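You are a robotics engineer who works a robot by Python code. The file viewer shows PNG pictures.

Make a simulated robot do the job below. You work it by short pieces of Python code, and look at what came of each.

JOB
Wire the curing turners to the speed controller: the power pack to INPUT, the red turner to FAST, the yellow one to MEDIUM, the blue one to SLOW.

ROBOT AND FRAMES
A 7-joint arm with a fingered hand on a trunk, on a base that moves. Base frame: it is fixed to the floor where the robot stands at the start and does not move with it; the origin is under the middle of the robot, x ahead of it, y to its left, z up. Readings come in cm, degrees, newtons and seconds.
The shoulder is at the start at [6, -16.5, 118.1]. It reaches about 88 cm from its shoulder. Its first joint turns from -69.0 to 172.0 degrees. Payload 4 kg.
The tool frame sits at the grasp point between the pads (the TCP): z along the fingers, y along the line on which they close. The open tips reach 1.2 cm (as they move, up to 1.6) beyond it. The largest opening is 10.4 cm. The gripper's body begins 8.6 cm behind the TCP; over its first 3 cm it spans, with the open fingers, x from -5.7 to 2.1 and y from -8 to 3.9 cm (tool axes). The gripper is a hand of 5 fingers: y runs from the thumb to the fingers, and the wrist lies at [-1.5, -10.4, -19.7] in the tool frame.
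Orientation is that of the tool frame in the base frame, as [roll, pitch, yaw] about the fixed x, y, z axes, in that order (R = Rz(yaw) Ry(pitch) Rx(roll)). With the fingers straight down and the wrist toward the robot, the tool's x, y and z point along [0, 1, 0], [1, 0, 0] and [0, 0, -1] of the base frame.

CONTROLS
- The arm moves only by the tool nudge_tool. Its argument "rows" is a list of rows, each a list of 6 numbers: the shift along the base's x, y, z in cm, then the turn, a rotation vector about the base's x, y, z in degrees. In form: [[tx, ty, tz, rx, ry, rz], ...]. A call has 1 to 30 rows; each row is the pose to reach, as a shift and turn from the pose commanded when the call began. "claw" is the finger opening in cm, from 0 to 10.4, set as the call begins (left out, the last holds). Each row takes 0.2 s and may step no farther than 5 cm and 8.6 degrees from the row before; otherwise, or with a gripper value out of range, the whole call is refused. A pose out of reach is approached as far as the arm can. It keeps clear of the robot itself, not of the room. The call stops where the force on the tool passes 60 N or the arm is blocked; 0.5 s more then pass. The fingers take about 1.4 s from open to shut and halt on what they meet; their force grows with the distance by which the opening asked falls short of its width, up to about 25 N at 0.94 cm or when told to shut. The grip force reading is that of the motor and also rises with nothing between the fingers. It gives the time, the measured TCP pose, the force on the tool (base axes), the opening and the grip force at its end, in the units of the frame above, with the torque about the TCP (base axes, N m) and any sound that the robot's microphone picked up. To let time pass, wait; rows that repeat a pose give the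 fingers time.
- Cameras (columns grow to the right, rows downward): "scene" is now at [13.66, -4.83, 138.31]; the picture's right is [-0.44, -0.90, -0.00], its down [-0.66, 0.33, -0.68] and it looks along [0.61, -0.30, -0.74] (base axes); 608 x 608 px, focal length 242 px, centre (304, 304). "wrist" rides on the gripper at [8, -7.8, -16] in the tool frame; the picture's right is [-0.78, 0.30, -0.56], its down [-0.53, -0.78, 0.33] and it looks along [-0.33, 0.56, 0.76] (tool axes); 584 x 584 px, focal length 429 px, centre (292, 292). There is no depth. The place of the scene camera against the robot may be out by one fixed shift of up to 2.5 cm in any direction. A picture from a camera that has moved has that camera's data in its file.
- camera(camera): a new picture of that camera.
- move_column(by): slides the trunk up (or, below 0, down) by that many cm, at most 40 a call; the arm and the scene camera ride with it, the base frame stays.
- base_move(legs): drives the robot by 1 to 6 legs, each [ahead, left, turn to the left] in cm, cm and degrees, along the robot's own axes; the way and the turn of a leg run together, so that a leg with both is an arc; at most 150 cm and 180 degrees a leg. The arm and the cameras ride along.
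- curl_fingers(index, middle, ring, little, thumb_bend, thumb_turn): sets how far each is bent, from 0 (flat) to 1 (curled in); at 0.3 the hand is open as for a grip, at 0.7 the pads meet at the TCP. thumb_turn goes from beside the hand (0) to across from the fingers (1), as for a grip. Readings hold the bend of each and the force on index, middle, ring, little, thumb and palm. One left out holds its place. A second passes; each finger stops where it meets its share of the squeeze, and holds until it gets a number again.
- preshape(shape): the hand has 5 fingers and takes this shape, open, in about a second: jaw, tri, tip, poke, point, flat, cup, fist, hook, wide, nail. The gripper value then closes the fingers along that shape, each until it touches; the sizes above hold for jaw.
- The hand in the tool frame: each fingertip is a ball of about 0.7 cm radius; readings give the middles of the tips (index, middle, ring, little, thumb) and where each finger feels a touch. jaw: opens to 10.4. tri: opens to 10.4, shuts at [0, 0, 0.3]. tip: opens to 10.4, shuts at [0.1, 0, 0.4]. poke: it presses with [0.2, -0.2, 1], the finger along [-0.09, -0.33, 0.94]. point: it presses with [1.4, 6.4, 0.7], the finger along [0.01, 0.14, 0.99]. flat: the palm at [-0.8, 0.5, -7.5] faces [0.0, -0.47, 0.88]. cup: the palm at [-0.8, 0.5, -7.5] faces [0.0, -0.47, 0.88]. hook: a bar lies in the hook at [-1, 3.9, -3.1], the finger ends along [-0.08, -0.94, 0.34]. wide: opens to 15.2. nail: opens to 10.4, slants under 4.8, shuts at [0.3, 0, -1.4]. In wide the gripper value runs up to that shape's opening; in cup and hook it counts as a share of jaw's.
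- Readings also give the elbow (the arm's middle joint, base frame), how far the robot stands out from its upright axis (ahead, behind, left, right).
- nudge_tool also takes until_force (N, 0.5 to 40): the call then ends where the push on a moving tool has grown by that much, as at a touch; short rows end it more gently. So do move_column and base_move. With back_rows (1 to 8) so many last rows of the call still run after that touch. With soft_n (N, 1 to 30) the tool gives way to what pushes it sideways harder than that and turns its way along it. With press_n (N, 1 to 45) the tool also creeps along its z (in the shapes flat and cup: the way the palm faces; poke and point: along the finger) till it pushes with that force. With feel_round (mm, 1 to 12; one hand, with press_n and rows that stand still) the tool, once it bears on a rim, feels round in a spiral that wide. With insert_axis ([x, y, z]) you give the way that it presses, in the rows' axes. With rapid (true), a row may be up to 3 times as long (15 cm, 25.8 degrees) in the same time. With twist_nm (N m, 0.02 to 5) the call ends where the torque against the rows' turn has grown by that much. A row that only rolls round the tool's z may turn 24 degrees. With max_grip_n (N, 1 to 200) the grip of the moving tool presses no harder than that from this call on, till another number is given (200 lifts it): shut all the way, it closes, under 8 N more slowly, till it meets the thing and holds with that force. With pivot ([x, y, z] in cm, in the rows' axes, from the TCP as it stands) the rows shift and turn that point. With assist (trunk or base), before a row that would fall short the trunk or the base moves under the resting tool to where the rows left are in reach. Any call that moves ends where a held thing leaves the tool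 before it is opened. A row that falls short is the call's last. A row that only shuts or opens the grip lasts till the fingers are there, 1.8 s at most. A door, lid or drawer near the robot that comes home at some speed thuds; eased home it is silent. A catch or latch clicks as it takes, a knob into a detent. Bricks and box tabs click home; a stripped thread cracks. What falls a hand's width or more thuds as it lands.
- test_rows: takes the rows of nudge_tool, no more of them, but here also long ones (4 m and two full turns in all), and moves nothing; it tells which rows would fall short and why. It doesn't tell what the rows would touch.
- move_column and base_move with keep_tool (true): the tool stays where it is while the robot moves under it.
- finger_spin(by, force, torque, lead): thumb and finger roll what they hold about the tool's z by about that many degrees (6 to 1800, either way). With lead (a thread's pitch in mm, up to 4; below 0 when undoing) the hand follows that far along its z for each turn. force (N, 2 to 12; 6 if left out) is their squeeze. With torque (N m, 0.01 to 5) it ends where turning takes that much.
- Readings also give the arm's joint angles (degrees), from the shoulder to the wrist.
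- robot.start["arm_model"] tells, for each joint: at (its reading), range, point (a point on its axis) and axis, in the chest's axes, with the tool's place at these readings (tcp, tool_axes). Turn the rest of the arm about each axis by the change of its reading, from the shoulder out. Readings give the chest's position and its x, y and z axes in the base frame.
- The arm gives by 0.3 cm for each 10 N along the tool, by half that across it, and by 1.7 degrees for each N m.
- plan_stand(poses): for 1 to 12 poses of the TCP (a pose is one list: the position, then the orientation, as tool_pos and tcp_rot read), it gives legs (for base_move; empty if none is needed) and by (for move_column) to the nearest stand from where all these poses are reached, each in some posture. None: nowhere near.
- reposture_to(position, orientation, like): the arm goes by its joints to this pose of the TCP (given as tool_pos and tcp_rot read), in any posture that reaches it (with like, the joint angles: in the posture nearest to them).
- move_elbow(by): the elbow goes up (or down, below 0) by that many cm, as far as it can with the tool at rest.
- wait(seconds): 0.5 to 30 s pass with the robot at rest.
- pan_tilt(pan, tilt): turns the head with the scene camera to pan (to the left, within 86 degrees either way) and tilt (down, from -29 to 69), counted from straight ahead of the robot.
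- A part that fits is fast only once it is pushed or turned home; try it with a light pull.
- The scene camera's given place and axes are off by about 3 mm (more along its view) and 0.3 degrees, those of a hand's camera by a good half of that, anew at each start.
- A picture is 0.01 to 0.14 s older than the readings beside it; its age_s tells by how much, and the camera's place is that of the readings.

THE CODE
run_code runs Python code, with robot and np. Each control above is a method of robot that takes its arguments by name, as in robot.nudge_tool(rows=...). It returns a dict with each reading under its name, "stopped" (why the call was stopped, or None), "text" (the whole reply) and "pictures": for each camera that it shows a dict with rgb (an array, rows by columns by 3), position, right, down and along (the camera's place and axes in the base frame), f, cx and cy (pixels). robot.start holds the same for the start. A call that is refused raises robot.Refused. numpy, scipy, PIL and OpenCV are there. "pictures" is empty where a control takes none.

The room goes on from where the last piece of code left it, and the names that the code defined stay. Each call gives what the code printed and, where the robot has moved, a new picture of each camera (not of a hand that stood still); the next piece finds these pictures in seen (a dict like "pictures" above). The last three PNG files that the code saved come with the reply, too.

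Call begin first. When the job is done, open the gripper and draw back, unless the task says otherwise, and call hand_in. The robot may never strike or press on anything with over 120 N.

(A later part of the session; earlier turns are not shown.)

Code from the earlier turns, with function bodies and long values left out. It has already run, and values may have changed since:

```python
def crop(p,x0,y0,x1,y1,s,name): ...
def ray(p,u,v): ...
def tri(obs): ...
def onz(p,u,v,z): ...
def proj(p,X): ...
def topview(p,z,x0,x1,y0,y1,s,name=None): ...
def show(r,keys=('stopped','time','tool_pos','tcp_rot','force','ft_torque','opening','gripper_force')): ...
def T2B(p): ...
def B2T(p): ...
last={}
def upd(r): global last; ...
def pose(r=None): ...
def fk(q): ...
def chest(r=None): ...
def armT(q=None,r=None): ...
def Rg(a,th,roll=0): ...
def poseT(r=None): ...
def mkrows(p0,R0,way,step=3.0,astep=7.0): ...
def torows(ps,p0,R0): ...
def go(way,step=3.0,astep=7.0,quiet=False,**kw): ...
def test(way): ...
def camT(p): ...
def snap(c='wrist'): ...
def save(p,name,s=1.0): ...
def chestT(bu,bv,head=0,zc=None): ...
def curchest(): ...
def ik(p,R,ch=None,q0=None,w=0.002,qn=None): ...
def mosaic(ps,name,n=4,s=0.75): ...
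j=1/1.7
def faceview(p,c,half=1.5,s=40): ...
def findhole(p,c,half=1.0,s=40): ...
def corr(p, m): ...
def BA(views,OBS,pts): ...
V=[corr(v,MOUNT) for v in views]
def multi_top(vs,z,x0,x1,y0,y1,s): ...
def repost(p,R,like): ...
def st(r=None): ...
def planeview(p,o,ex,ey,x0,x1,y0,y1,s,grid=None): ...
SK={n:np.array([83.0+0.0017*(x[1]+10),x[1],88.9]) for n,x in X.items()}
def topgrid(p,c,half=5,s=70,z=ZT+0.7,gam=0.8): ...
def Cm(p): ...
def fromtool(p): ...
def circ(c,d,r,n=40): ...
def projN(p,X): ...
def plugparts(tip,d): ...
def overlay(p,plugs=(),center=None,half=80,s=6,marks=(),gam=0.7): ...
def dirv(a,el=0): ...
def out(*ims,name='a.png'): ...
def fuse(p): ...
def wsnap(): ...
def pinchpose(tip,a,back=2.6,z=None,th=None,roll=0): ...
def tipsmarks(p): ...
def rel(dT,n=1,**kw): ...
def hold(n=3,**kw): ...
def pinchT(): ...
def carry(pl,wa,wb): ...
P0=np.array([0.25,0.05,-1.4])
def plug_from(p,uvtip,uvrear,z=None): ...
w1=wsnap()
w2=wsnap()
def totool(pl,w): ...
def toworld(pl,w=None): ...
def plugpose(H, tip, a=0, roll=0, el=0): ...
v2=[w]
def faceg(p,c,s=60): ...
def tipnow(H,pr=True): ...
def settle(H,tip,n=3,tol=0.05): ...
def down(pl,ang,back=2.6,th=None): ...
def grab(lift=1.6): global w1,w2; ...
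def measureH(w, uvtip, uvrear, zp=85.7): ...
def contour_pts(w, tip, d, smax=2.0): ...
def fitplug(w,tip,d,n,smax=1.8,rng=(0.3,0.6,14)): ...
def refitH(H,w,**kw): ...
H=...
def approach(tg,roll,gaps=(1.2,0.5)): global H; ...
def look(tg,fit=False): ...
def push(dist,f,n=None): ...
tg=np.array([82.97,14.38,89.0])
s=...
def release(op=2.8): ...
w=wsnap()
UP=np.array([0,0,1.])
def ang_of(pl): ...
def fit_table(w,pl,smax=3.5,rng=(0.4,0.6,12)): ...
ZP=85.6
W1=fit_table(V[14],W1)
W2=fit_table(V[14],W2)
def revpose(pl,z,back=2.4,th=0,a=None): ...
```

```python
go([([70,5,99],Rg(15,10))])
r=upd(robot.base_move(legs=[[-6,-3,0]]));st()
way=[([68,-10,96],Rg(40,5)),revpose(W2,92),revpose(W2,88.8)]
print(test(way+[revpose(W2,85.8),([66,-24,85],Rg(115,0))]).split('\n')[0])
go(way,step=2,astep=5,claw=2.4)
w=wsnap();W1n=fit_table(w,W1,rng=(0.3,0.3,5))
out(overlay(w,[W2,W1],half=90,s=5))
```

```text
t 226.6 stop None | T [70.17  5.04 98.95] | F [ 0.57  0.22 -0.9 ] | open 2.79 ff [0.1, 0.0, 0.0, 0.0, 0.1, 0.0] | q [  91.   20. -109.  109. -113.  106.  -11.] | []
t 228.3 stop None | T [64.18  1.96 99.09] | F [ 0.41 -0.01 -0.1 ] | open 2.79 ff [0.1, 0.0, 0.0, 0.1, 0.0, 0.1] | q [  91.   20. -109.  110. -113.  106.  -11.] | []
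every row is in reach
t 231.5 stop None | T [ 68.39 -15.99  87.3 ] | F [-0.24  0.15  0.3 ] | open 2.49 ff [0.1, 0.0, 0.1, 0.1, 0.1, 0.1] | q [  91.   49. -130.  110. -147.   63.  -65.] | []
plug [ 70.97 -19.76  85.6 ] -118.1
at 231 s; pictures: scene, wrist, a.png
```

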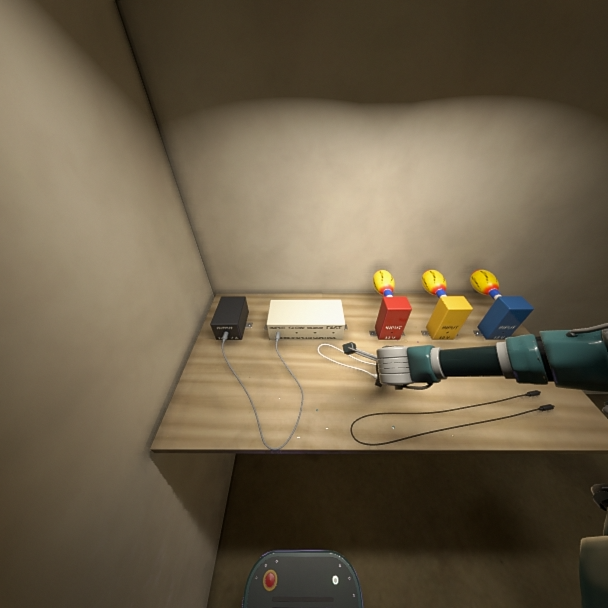

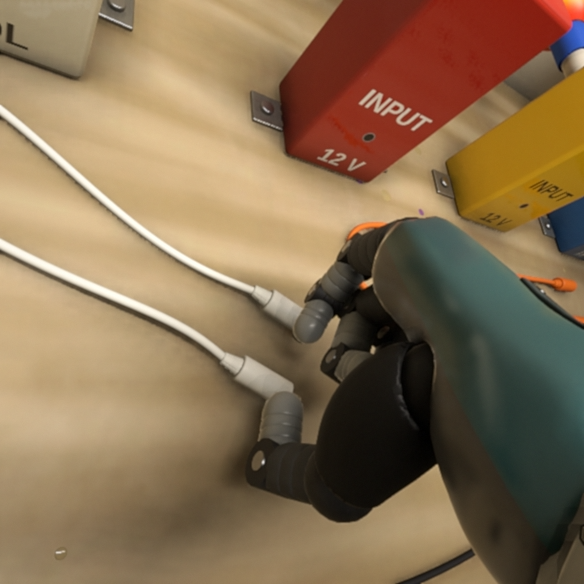

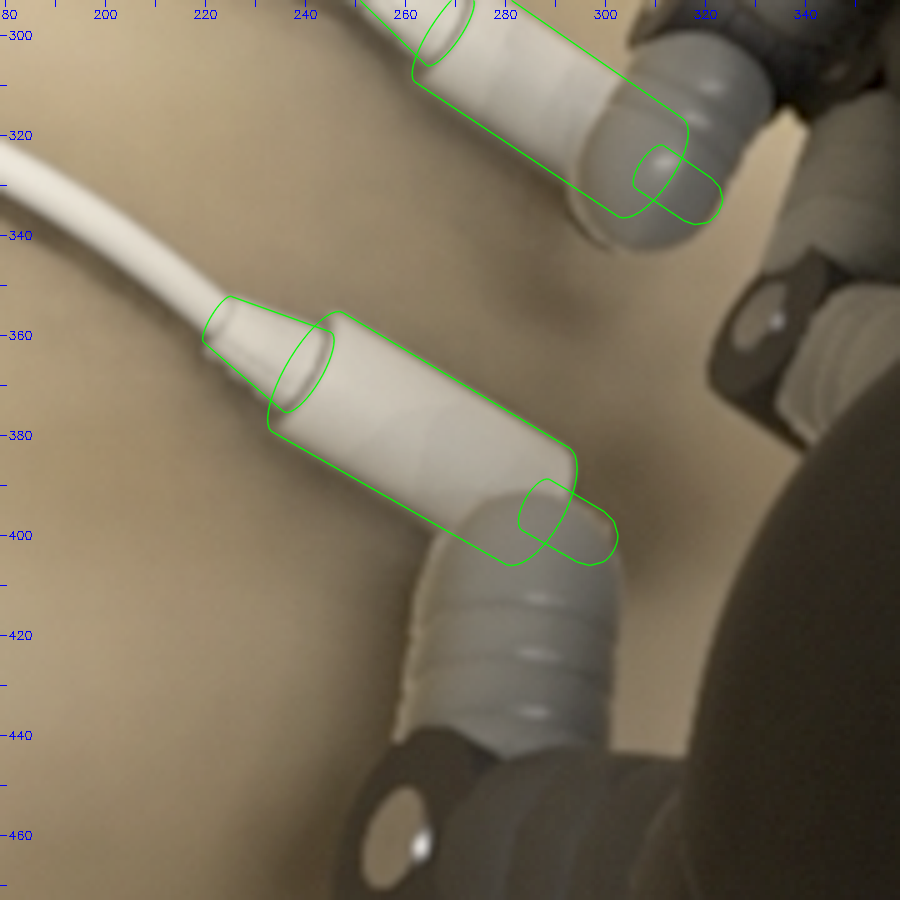

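```python
def downR(pl):
    go(revpose(pl,86.7),step=0.5,until_force=3,quiet=True)
    if last['stopped']: st();return False
    rel([0,0,-1.3],13,until_force=3);st();print('pinch',pinchT())
    return pinchT()[2]<86.0
def pinchat(c,a,th=0):
    R=Rg(a,th);return np.array(c,float)-R@P0,R
def laydown():
    rel([0,0,-2.5],14,until_force=2);st();print('pinch',pinchT())
    hold(5,claw=2.4);rel([0,0,4],4);st()
if downR(W2):
    grab();out(overlay(w2,[carry(W2,w1,w2)],half=70))
    if last['finger forces'][0]>3:
        go([pinchat([66.5,-18,87.5],80),pinchat([64.5,-21,87.3],110)],step=1,astep=4)
        laydown()
```

```text
t 234.4 stop stopped in row 5: the force on the tool changed by as much as was asked; the commanded pose now lies on the row's line, as far along as the tool got | T [ 68.25 -15.92  85.19] | F [-1.   -0.11  1.7 ] | open 2.4 ff [0.9, 0.0, 0.0, 0.0, 0.0, 0.1] | q [  86.   49. -126.  107. -150.   63.  -65.] | ['touch: [[0.09, 3.73, -1.24], -, -, -, -]', "stopped in row 5: the force on the tool changed by as much as was asked; the commanded pose now lies on the row's line, as far along as the tool got"]
pinch [ 68.4  -15.72  86.59]
at 234 s; pictures: scene, wrist
```

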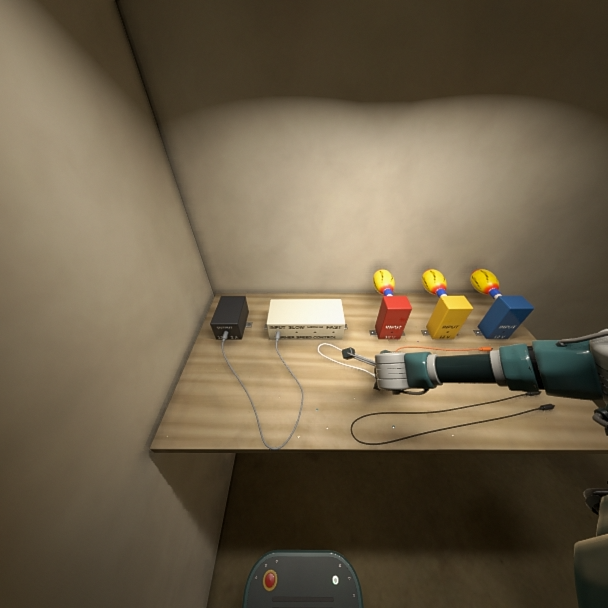

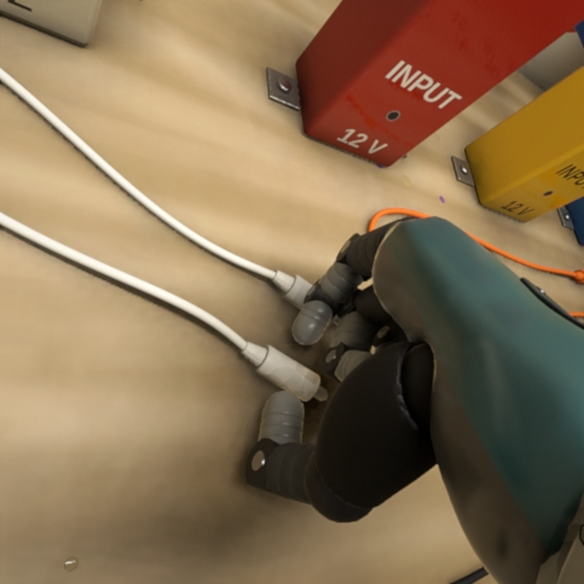

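```python
tp,tR=poseT()
rel(-0.45*tR[:,1]+[0,0,0.1],2)
rel([0,0,-1.2],12,until_force=3);st();print('pinch',pinchT())
w=wsnap();out(overlay(w,[W2,W1],half=90,s=5))
```

```text
t 238.3 stop stopped in row 12: the force on the tool changed by as much as was asked; the commanded pose now lies on the row's line, as far along as the tool got | T [ 68.07 -15.79  84.37] | F [0.29 0.57 0.5 ] | open 2.41 ff [0.6, 0.0, 0.0, 0.0, 0.1, 0.1] | q [  85.   49. -126.  107. -151.   63.  -64.] | ['touch: [[0.65, 1.5, -0.67], -, -, -, -]', "stopped in row 12: the force on the tool changed by as much as was asked; the commanded pose now lies on the row's line, as far along as the tool got"]
pinch [ 68.23 -15.6   85.77]
at 239 s; pictures: scene, wrist, a.png
```

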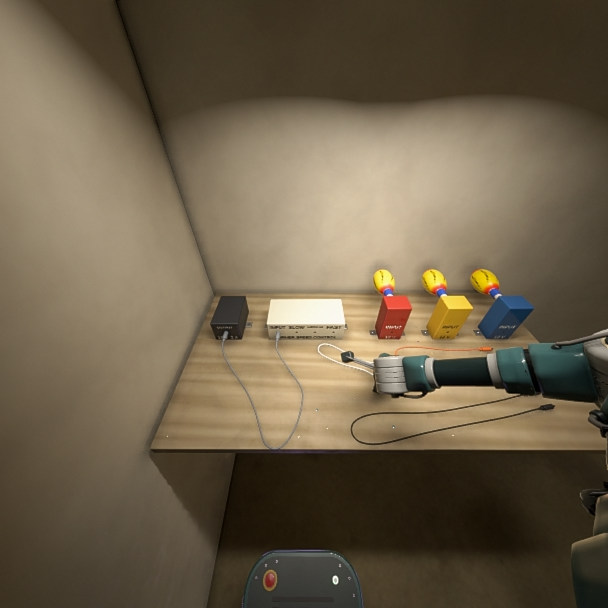

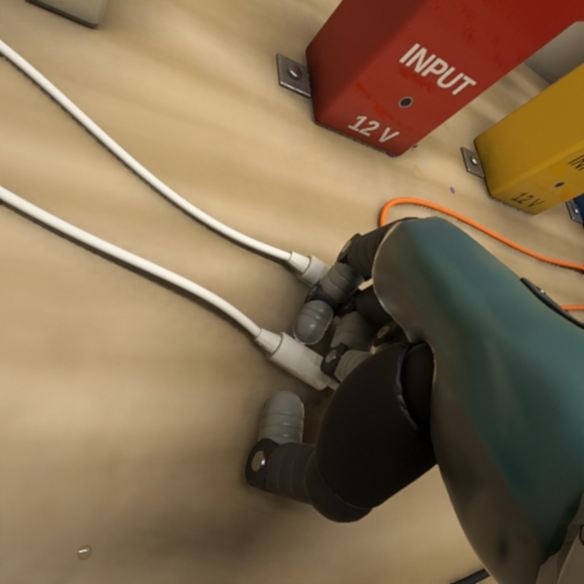

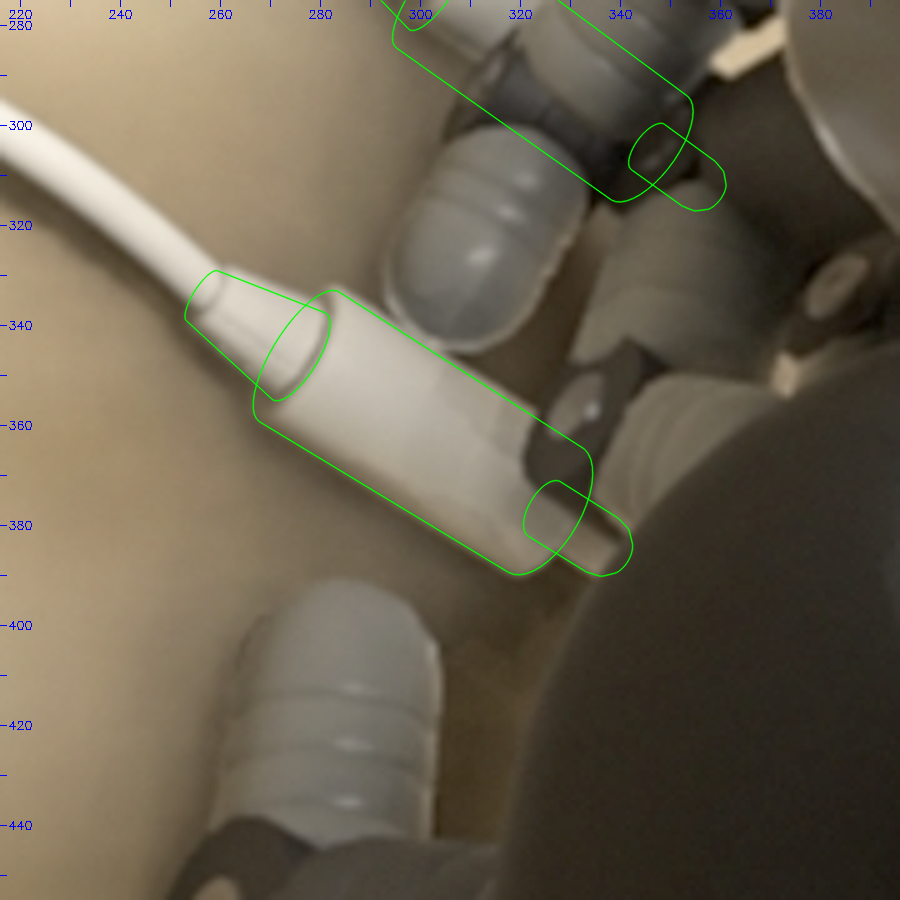

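```python
grab();out(overlay(w2,[carry(W2,w1,w2)],half=70))
if last['finger forces'][0]>3:
    go([pinchat([66.5,-18,87.5],80),pinchat([64.5,-21,87.3],110)],step=1,astep=4)
    laydown()
```

```text
t 241.4 stop None | T [ 67.94 -15.84  84.27] | F [ 0.64 -0.38  3.21] | open 0.95 ff [7.0, 0.1, 0.0, 0.0, 4.4, 0.1] | q [  85.   49. -126.  107. -151.   63.  -64.] | ['touch: [[0.43, 0.89, -1.05], -, -, -, [0.15, -0.74, -1.38]]']
t 242.7 stop None | T [ 67.98 -15.77  85.64] | F [-0.07 -0.04  0.43] | open 0.88 ff [4.0, 0.0, 0.1, 0.0, 3.9, 0.1] | q [  86.   50. -126.  109. -149.   64.  -66.] | ['touch: [[0.37, 0.56, -1.43], -, -, -, [0.35, -0.66, -1.51]]']
t 246.0 stop None | T [ 67.98 -15.76  85.63] | F [-0.26  0.16 -0.18] | open 0.58 ff [22.5, 0.0, 0.0, 0.1, 21.8, 0.0] | q [  86.   50. -126.  109. -149.   64.  -66.] | ['touch: [[0.3, 0.57, -1.35], -, -, -, [0.32, -0.67, -1.46]]']
t 249.2 stop None | T [ 64.39 -21.21  86.13] | F [-0.61 -0.95  0.1 ] | open 0.58 ff [23.2, 0.1, 0.1, 0.1, 22.3, 0.0] | q [  82.   72. -120.  108. -141.   24. -131.] | ['touch: [[0.28, 0.48, -1.26], -, -, -, [0.27, -0.72, -1.45]]']
t 252.1 stop stopped in row 12: the force on the tool changed by as much as was asked; the commanded pose now lies on the row's line, as far along as the tool got | T [ 64.56 -21.26  84.41] | F [0.83 0.9  0.4 ] | open 0.59 ff [24.0, 0.0, 0.0, 0.0, 22.9, 0.0] | q [  79.   70. -119.  105. -144.   22. -128.] | ['touch: [[0.3, 0.51, -1.26], -, -, -, [0.19, -0.68, -1.43]]', "stopped in row 12: the force on the tool changed by as much as was asked; the commanded pose now lies on the row's line, as far along as the tool got"]
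pinch [ 64.51 -21.    85.81]
t 255.4 stop None | T [ 64.49 -21.31  88.27] | F [ 0.08 -0.39 -0.1 ] | open 2.35 ff [0.0, 0.0, 0.0, 0.0, 0.1, 0.0] | q [  86.   74. -121.  110. -135.   26. -136.] | []
at 255 s; pictures: scene, wrist, a.png
```

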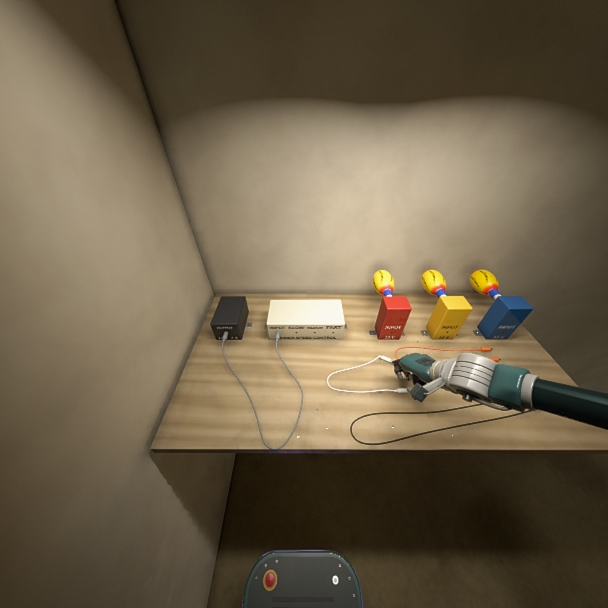

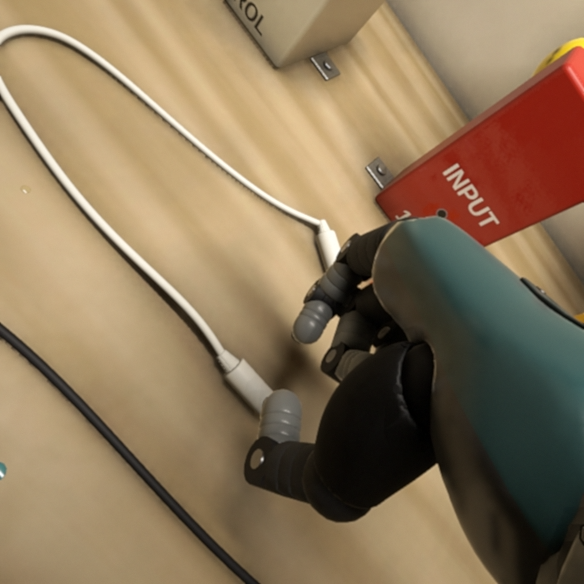

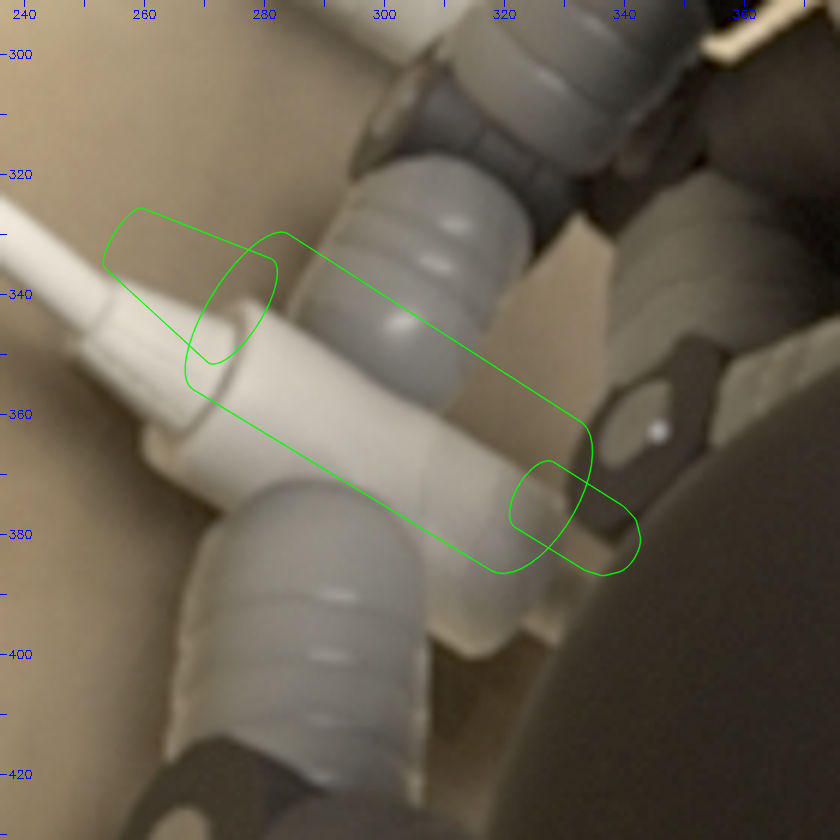

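```python
go([pinchat([66,-22,94],95),pinchat([69,-23,96],75)],step=2,astep=5)
w=wsnap()
out(topgrid(w,[71,-15],half=12,s=40,z=ZP))
```

```text
t 257.5 stop None | T [ 68.94 -23.21  94.44] | F [ 0.   0.  -0.6] | open 2.35 ff [0.0, 0.1, 0.0, 0.0, 0.0, 0.0] | q [  90.   70. -113.  112. -139.   55. -101.] | []
at 257 s; pictures: scene, wrist, a.png
```

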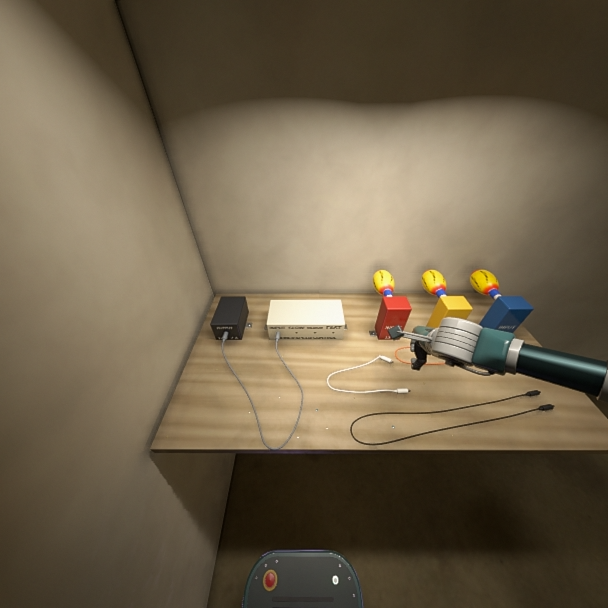

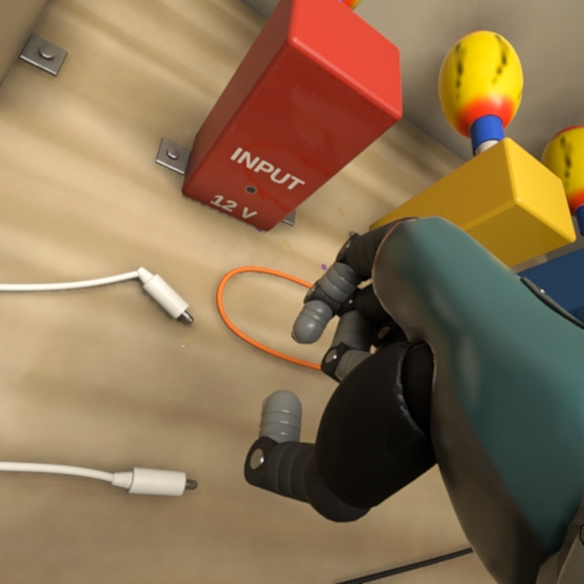

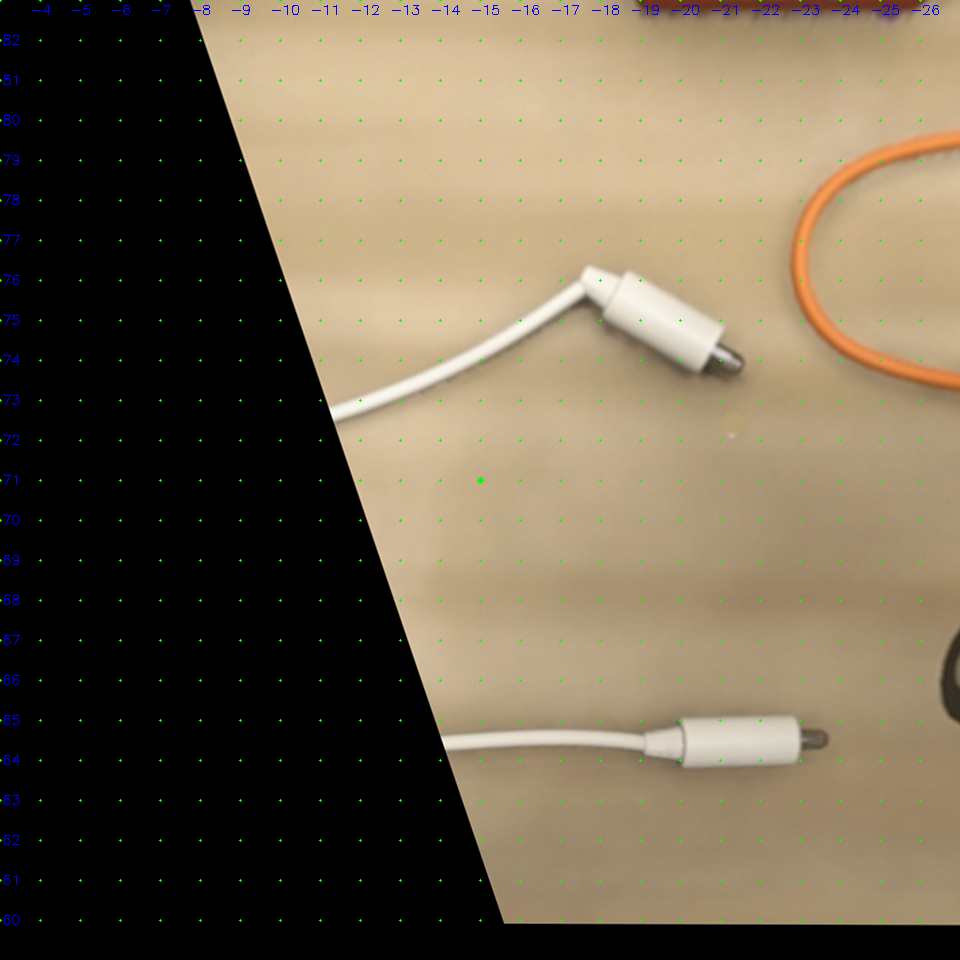

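```python
W1=fit_table(w,([73.75,-21.55,ZP],dirv(-120)));W2=fit_table(w,([64.5,-23.7,ZP],dirv(-89)))
print(test([revpose(W1,89),revpose(W1,85.8),pinchat([71.5,-17,87],122)]).split('\n')[0])
go([revpose(W1,92,back=2.2),revpose(W1,88.5,back=2.2)],step=1.5,astep=5)
if downR(W1):
    grab();out(overlay(w2,[carry(W1,w1,w2)],half=70))
    if last['finger forces'][0]>3:
        go([pinchat([71.5,-17,87.3],122)],step=1,astep=4)
        laydown()
```

```text
plug [ 73.76 -21.59  85.6 ] -120.8
plug [ 64.52 -23.72  85.6 ] -88.5
every row is in reach
t 259.9 stop None | T [ 74.64 -19.77  87.18] | F [ 0.13  0.34 -0.3 ] | open 2.35 ff [0.0, 0.0, 0.0, 0.0, 0.1, 0.0] | q [  79.   51. -111.   95. -143.   61.  -81.] | []
t 264.4 stop None | T [ 74.89 -19.73  84.41] | F [ 0.3  -0.45  2.7 ] | open 2.41 ff [2.5, 0.0, 0.0, 0.0, 0.3, 0.0] | q [  76.   49. -111.   92. -146.   59.  -78.] | ['touch: [[0.63, 1.5, -0.69], -, -, -, -]']
pinch [ 75.05 -19.53  85.81]
t 266.8 stop None | T [ 74.88 -19.83  84.31] | F [ 0.25 -0.09  2.87] | open 0.98 ff [6.0, 0.0, 0.0, 0.2, 3.8, 0.0] | q [  76.   49. -111.   92. -146.   59.  -78.] | ['touch: [[0.43, 0.9, -1.16], -, -, -, [0.33, -0.68, -1.49]]']
t 268.1 stop None | T [ 74.97 -19.62  85.7 ] | F [ 0.15 -0.2  -0.19] | open 0.93 ff [3.5, 0.1, 0.0, 0.0, 3.4, 0.0] | q [  77.   50. -110.   93. -145.   61.  -80.] | ['touch: [[0.42, 0.66, -1.33], -, -, -, [0.33, -0.67, -1.48]]']
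t 271.4 stop None | T [ 74.97 -19.62  85.69] | F [ 0.11  0.14 -0.1 ] | open 0.69 ff [21.7, 0.0, 0.0, 0.1, 21.5, 0.0] | q [  77.   50. -110.   93. -145.   61.  -80.] | ['touch: [[0.4, 0.5, -1.4], -, -, -, [0.39, -0.67, -1.5]]']
t 275.9 stop None | T [ 71.47 -17.45  85.91] | F [ 0.6  -0.89  0.  ] | open 0.68 ff [22.1, 0.0, 0.0, 0.0, 21.7, 0.0] | q [  95.   54. -136.   92. -104.   11. -161.] | ['touch: [[0.33, 0.51, -1.41], -, -, -, [0.28, -0.68, -1.47]]']
t 278.7 stop stopped in row 12: the force on the tool changed by as much as was asked; the commanded pose now lies on the row's line, as far along as the tool got | T [ 71.45 -17.39  84.26] | F [-0.4   0.43  0.  ] | open 0.74 ff [23.7, 0.0, 0.1, 0.1, 23.0, 0.0] | q [  92.   54. -134.   91. -105.   10. -161.] | ['touch: [[0.25, 0.49, -1.36], -, -, -, [0.33, -0.75, -1.68]]', "stopped in row 12: the force on the tool changed by as much as was asked; the commanded pose now lies on the row's line, as far along as the tool got"]
pinch [ 71.36 -17.16  85.66]
t 283.1 stop None | T [ 71.57 -17.35  88.27] | F [ 1.16 -0.16  0.  ] | open 2.46 ff [0.0, 0.0, 0.0, 0.0, 0.0, 0.0] | q [  98.   58. -134.   96.  -99.   17. -167.] | []
at 283 s; pictures: scene, wrist, a.png
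```

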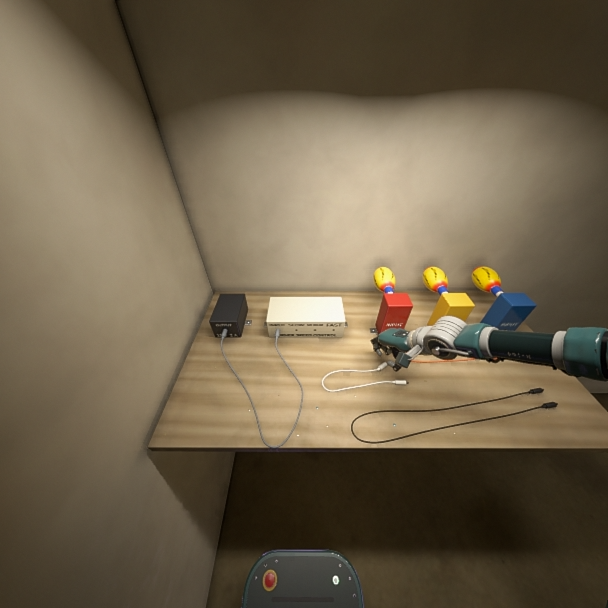

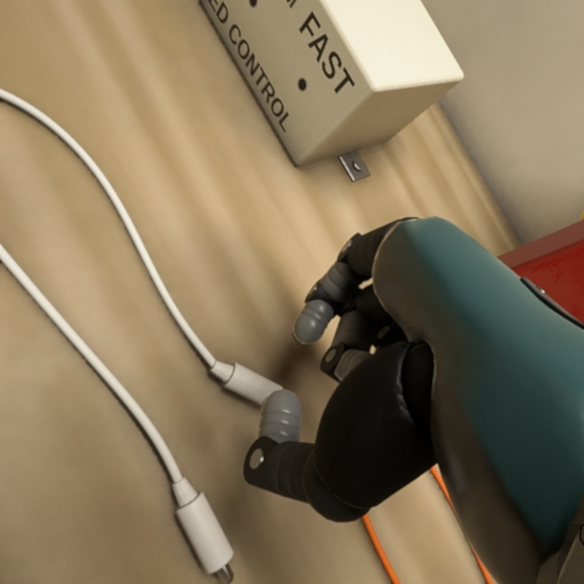

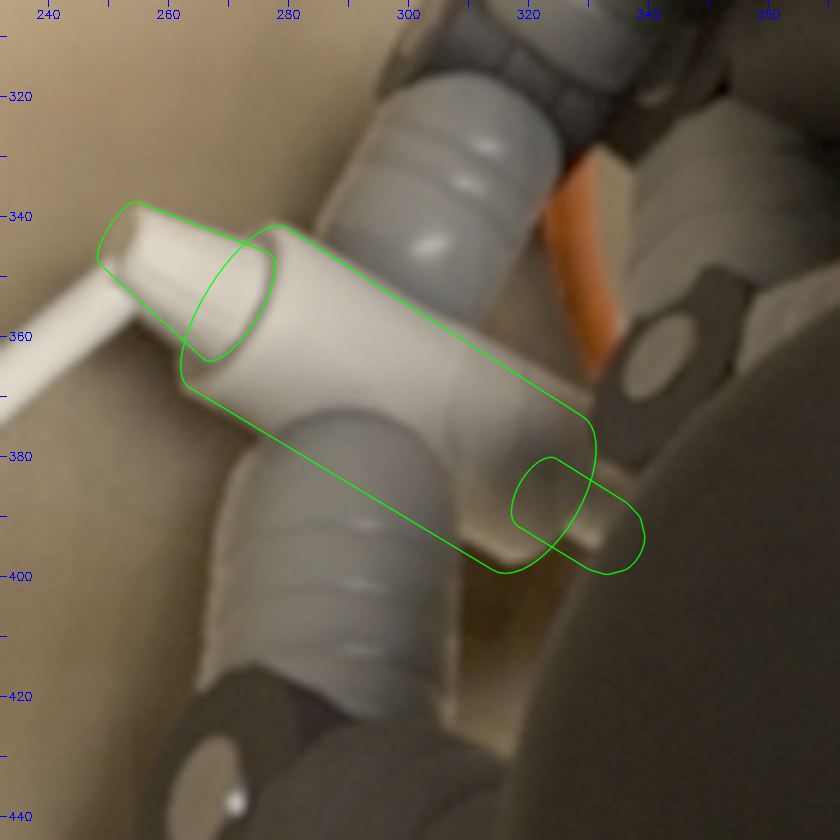

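```python
W1=([72.7,-19.1,ZP],dirv(-58))
way=[pinchat([68,-17,96],100),pinchat([68,-15,97],30,10),pinchat([70,-15,96],-58,15),pinchpose(W1[0],-58,z=89)]
print(test(way).split('\n')[0])
go(way,step=2,astep=7)
w=wsnap();W1=fit_table(w,W1,smax=2.0,rng=(0.5,0.8,14))
out(overlay(w,[W1],half=70))
```

```text
would fall short: row 8, 9 (row 8: joint 7 at its end (1 is at the shoulder); short by 0.3 cm and 177.0 degrees; another posture of the arm reaches the last pose; with assist the robot looks for a place from which the rows are in reach)
t 291.2 stop None | T [ 71.4  -16.87  87.41] | F [-0.37 -0.18 -0.3 ] | open 2.46 ff [0.0, 0.0, 0.0, 0.0, 0.1, 0.0] | q [  82.   24. -115.   63.  -92.  100.   14.] | []
plug [ 72.75 -19.26  85.6 ] -55.9
at 291 s; pictures: scene, wrist, a.png
```

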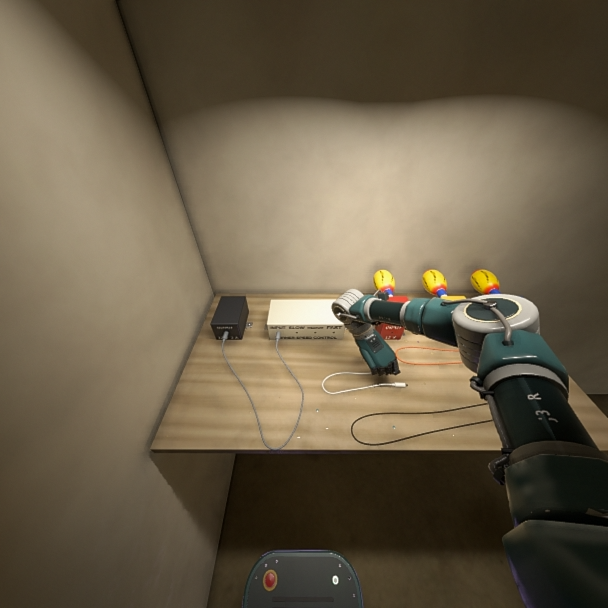

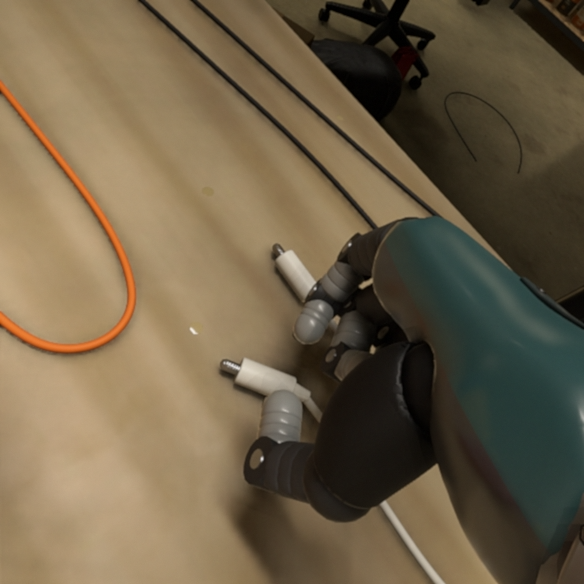

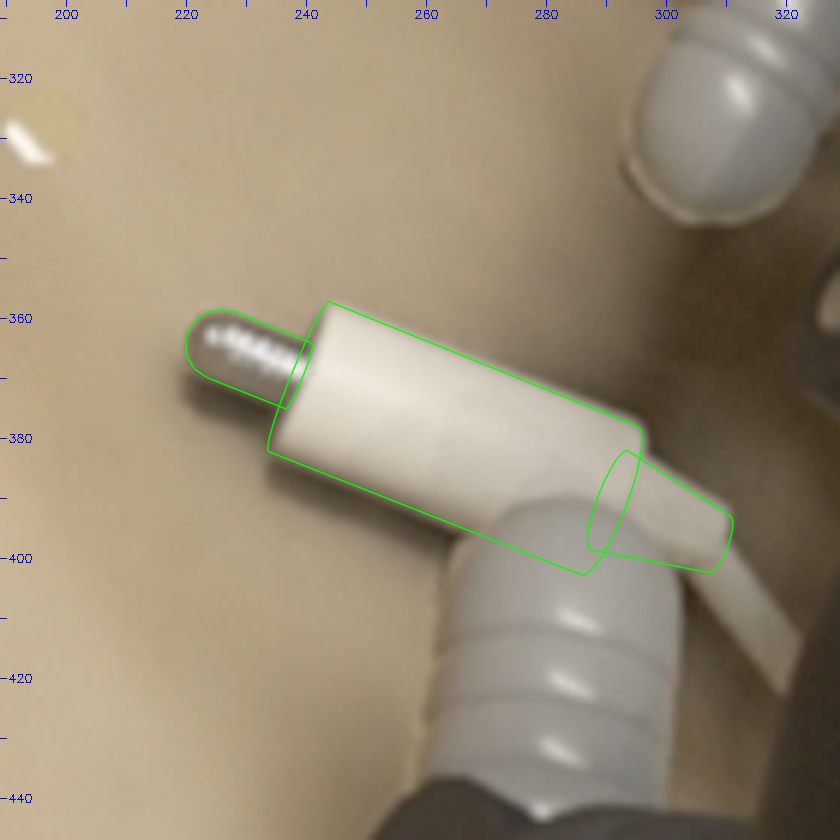

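```python
def H_from(pl):
    p=fit_table(w1,pl,smax=1.8,rng=(0.3,0.5,10));p=(p[0]+[0,0,0],p[1]);return totool(p,w1)
ZP=85.7
if down(W1,ang_of(W1)):
    grab();H=H_from(W1);im1=overlay(w1,[toworld(H,w1)],half=70);H=refitH(H,w2);out(im1,overlay(w2,[toworld(H,w2)],half=70))
```

```text
t 296.2 stop stopped in row 13: the force on the tool changed by as much as was asked; the commanded pose now lies on the row's line, as far along as the tool got | T [ 71.49 -17.2   84.27] | F [ 0.36 -0.74  1.4 ] | open 2.49 ff [0.1, 0.0, 0.0, 0.0, 1.2, 0.0] | q [  78.   22. -116.   60.  -93.   97.   12.] | ['touch: [-, -, -, -, [-0.14, -2.24, -0.73]]', "stopped in row 13: the force on the tool changed by as much as was asked; the commanded pose now lies on the row's line, as far along as the tool got"]
pinch [ 71.38 -17.13  85.69]
t 298.9 stop None | T [ 71.34 -17.11  84.24] | F [0.31 0.32 2.52] | open 0.79 ff [6.1, 0.0, 0.1, 0.0, 6.5, 0.1] | q [  78.   22. -116.   60.  -93.   97.   11.] | ['touch: [[0.31, 0.67, -1.22], -, -, -, [0.2, -0.86, -1.4]]']
t 300.2 stop None | T [ 71.33 -17.22  85.83] | F [-0.01  0.02 -0.11] | open 0.81 ff [3.3, 0.0, 0.0, 0.0, 3.2, 0.0] | q [  80.   24. -116.   62.  -93.   98.   12.] | ['touch: [[0.29, 0.53, -1.3], -, -, -, [0.33, -0.75, -1.41]]']
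t 303.5 stop None | T [ 71.33 -17.21  85.82] | F [ 0.03 -0.24 -0.05] | open 0.65 ff [10.2, 0.0, 0.1, 0.0, 10.3, 0.1] | q [  80.   24. -116.   62.  -93.   98.   12.] | ['touch: [[0.38, 0.49, -1.29], -, -, -, [0.29, -0.79, -1.5]]']
plug [ 73.17 -19.14  85.7 ] -54.0
H [ 2.97 -0.42 -0.73] [ 0.96 -0.09  0.26]
at 304 s; pictures: scene, wrist, a.png
```

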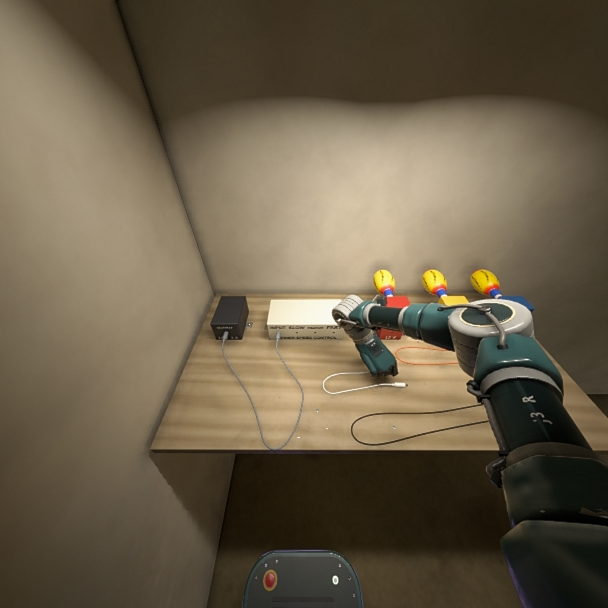

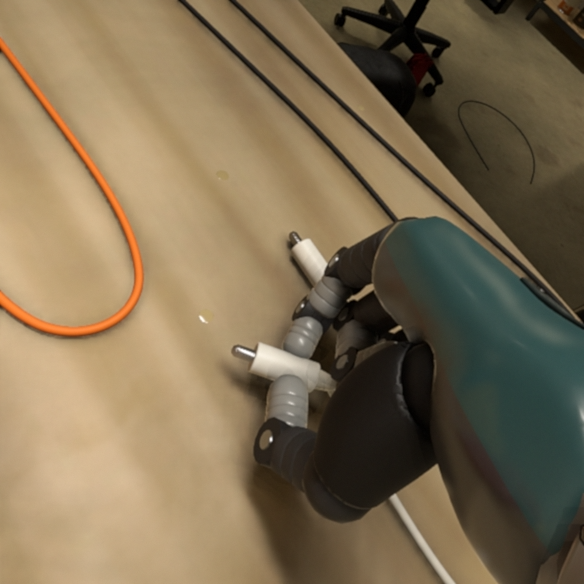

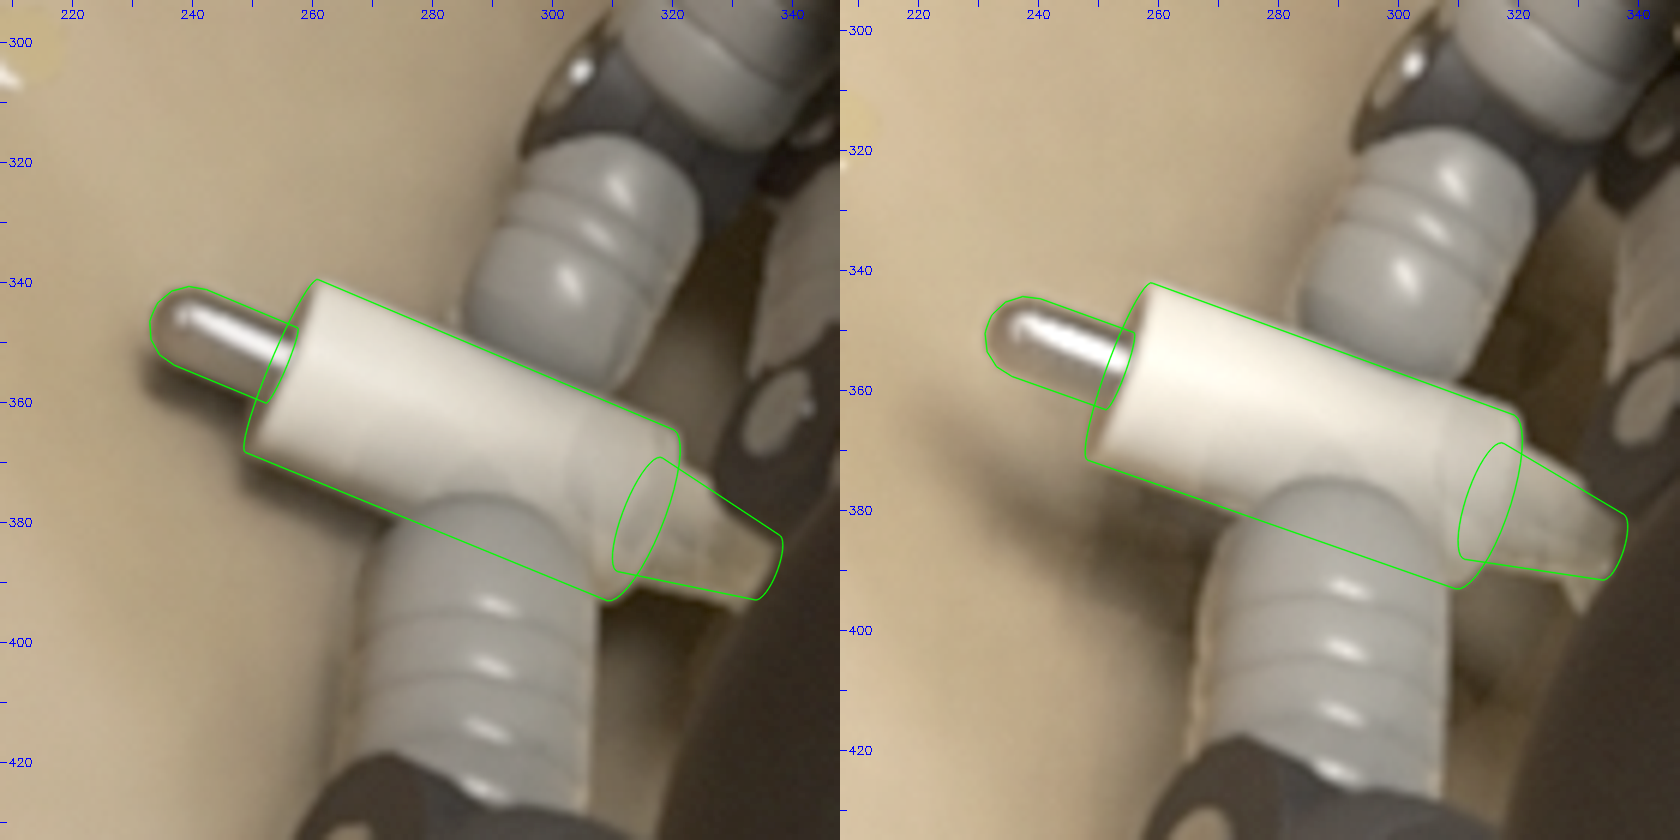

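```python
tg=np.array([82.95,-3.6,89.0])
way=[plugpose(H,[74.5,-18,90],-50,5),plugpose(H,[77,-11,90],-20,15),plugpose(H,tg-[6.5,0,0],0,25)]
print(test(way+[plugpose(H,tg+[1,0,0],0,25)]).split('\n')[0])
go(way,step=1.2,astep=4);hold(2)
w=wsnap();H=refitH(H,w)
for n in['fast','med']:print(n,findhole(w,SK[n]-[0.05,0,0]),SK[n])
go(plugpose(H,tg-[5.5,0,0],0,25),step=1,astep=3,quiet=True);hold(2);w=wsnap();H=refitH(H,w)
for n in['fast','med']:print(n,findhole(w,SK[n]-[0.05,0,0]),SK[n])
out(overlay(w,[toworld(H,w)],half=70))
```

```text
every row is in reach
t 307.3 stop None | T [73.71 -3.12 87.73] | F [ 0.95  0.82 -0.6 ] | open 0.66 ff [10.2, 0.0, 0.0, 0.1, 10.3, 0.1] | q [  85.   30. -113.   89. -110.   73.  -11.] | ['touch: [[0.48, 0.61, -1.28], -, -, -, [0.25, -0.69, -1.47]]']
H [ 2.97 -0.42 -0.73] [ 0.96 -0.1   0.26]
fast (array([82.96, -3.7 , 88.86]), array([ 74.6 , 287.93]), 0.9684163928031921) [83.01 -3.56 88.9 ]
med (array([82.97,  2.24, 88.81]), array([  7.05, 438.65]), 0.6240744590759277) [83.02  2.45 88.9 ]
H [ 2.97 -0.43 -0.73] [ 0.96 -0.1   0.26]
fast (array([82.96, -3.62, 88.46]), array([ 98.77, 299.54]), 0.9522027969360352) [83.01 -3.56 88.9 ]
med (array([82.97,  2.54, 88.46]), array([ 32.84, 455.64]), 0.9458263516426086) [83.02  2.45 88.9 ]
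at 309 s; pictures: scene, wrist, a.png
```

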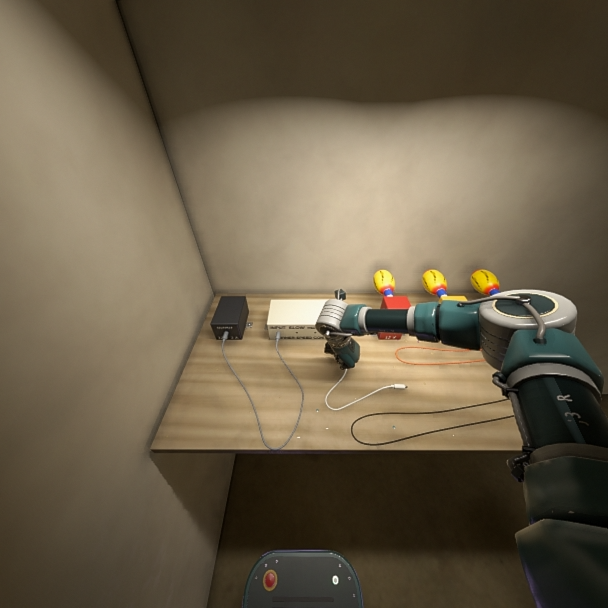

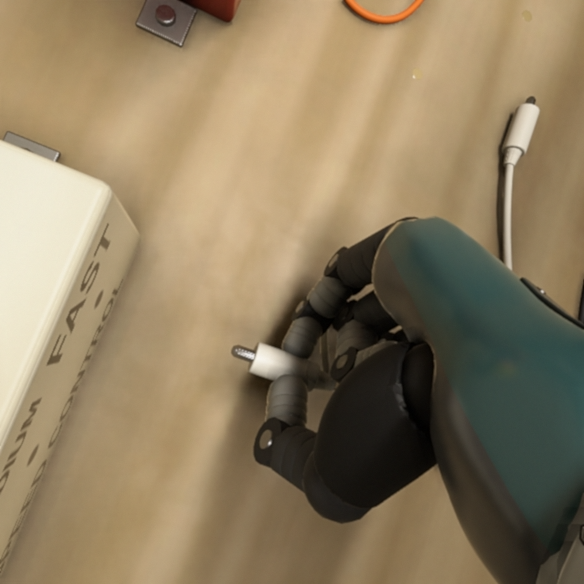

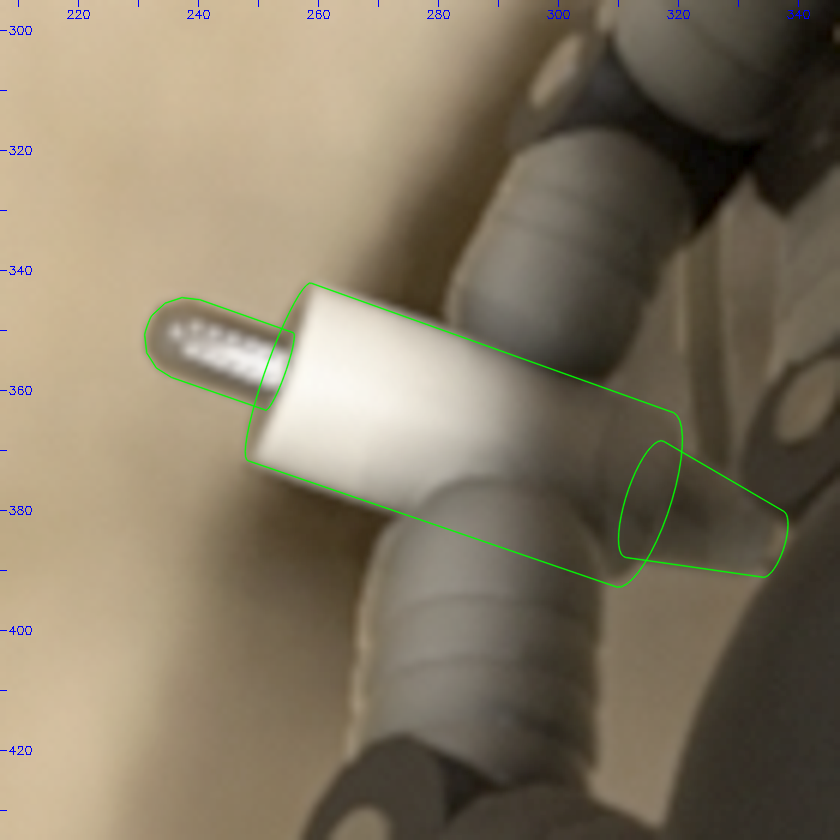

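```python
tg=np.array([82.92,-3.63,89.02])
w=approach(tg,25);im1=overlay(w,[toworld(H,w)],half=70,marks=[circ(tg,np.array([1.,0,0]),0.31)])
push(1.3,4)
out(im1,look(tg))
```

```text
H [ 2.98 -0.43 -0.73] [ 0.96 -0.1   0.26]
 gap 1.2 err [-0.26  0.13 -0.1 ] az 0.1
H [ 2.97 -0.43 -0.73] [ 0.96 -0.1   0.26]
 gap 0.5 err [ 0.03 -0.02  0.04] az 0.1
t 315.9 stop stopped in row 11: the force on the tool changed by as much as was asked; the commanded pose now lies on the row's line, as far along as the tool got | T [80.6  -3.08 87.6 ] | F [ 0.16 -0.27  0.8 ] | open 0.55 ff [19.8, 0.1, 0.1, 0.0, 20.2, 0.1] | q [  83.   23. -110.   70. -105.   71.  -23.] | ['touch: [[0.33, 0.46, -1.31], -, -, -, [0.24, -0.67, -1.35]]', "stopped in row 11: the force on the tool changed by as much as was asked; the commanded pose now lies on the row's line, as far along as the tool got"]
 F [-0.46 -0.5  -0.08]
tip [83.22 -3.55 89.05] az -0.1 el -0.2
at 316 s; pictures: scene, wrist, a.png
```

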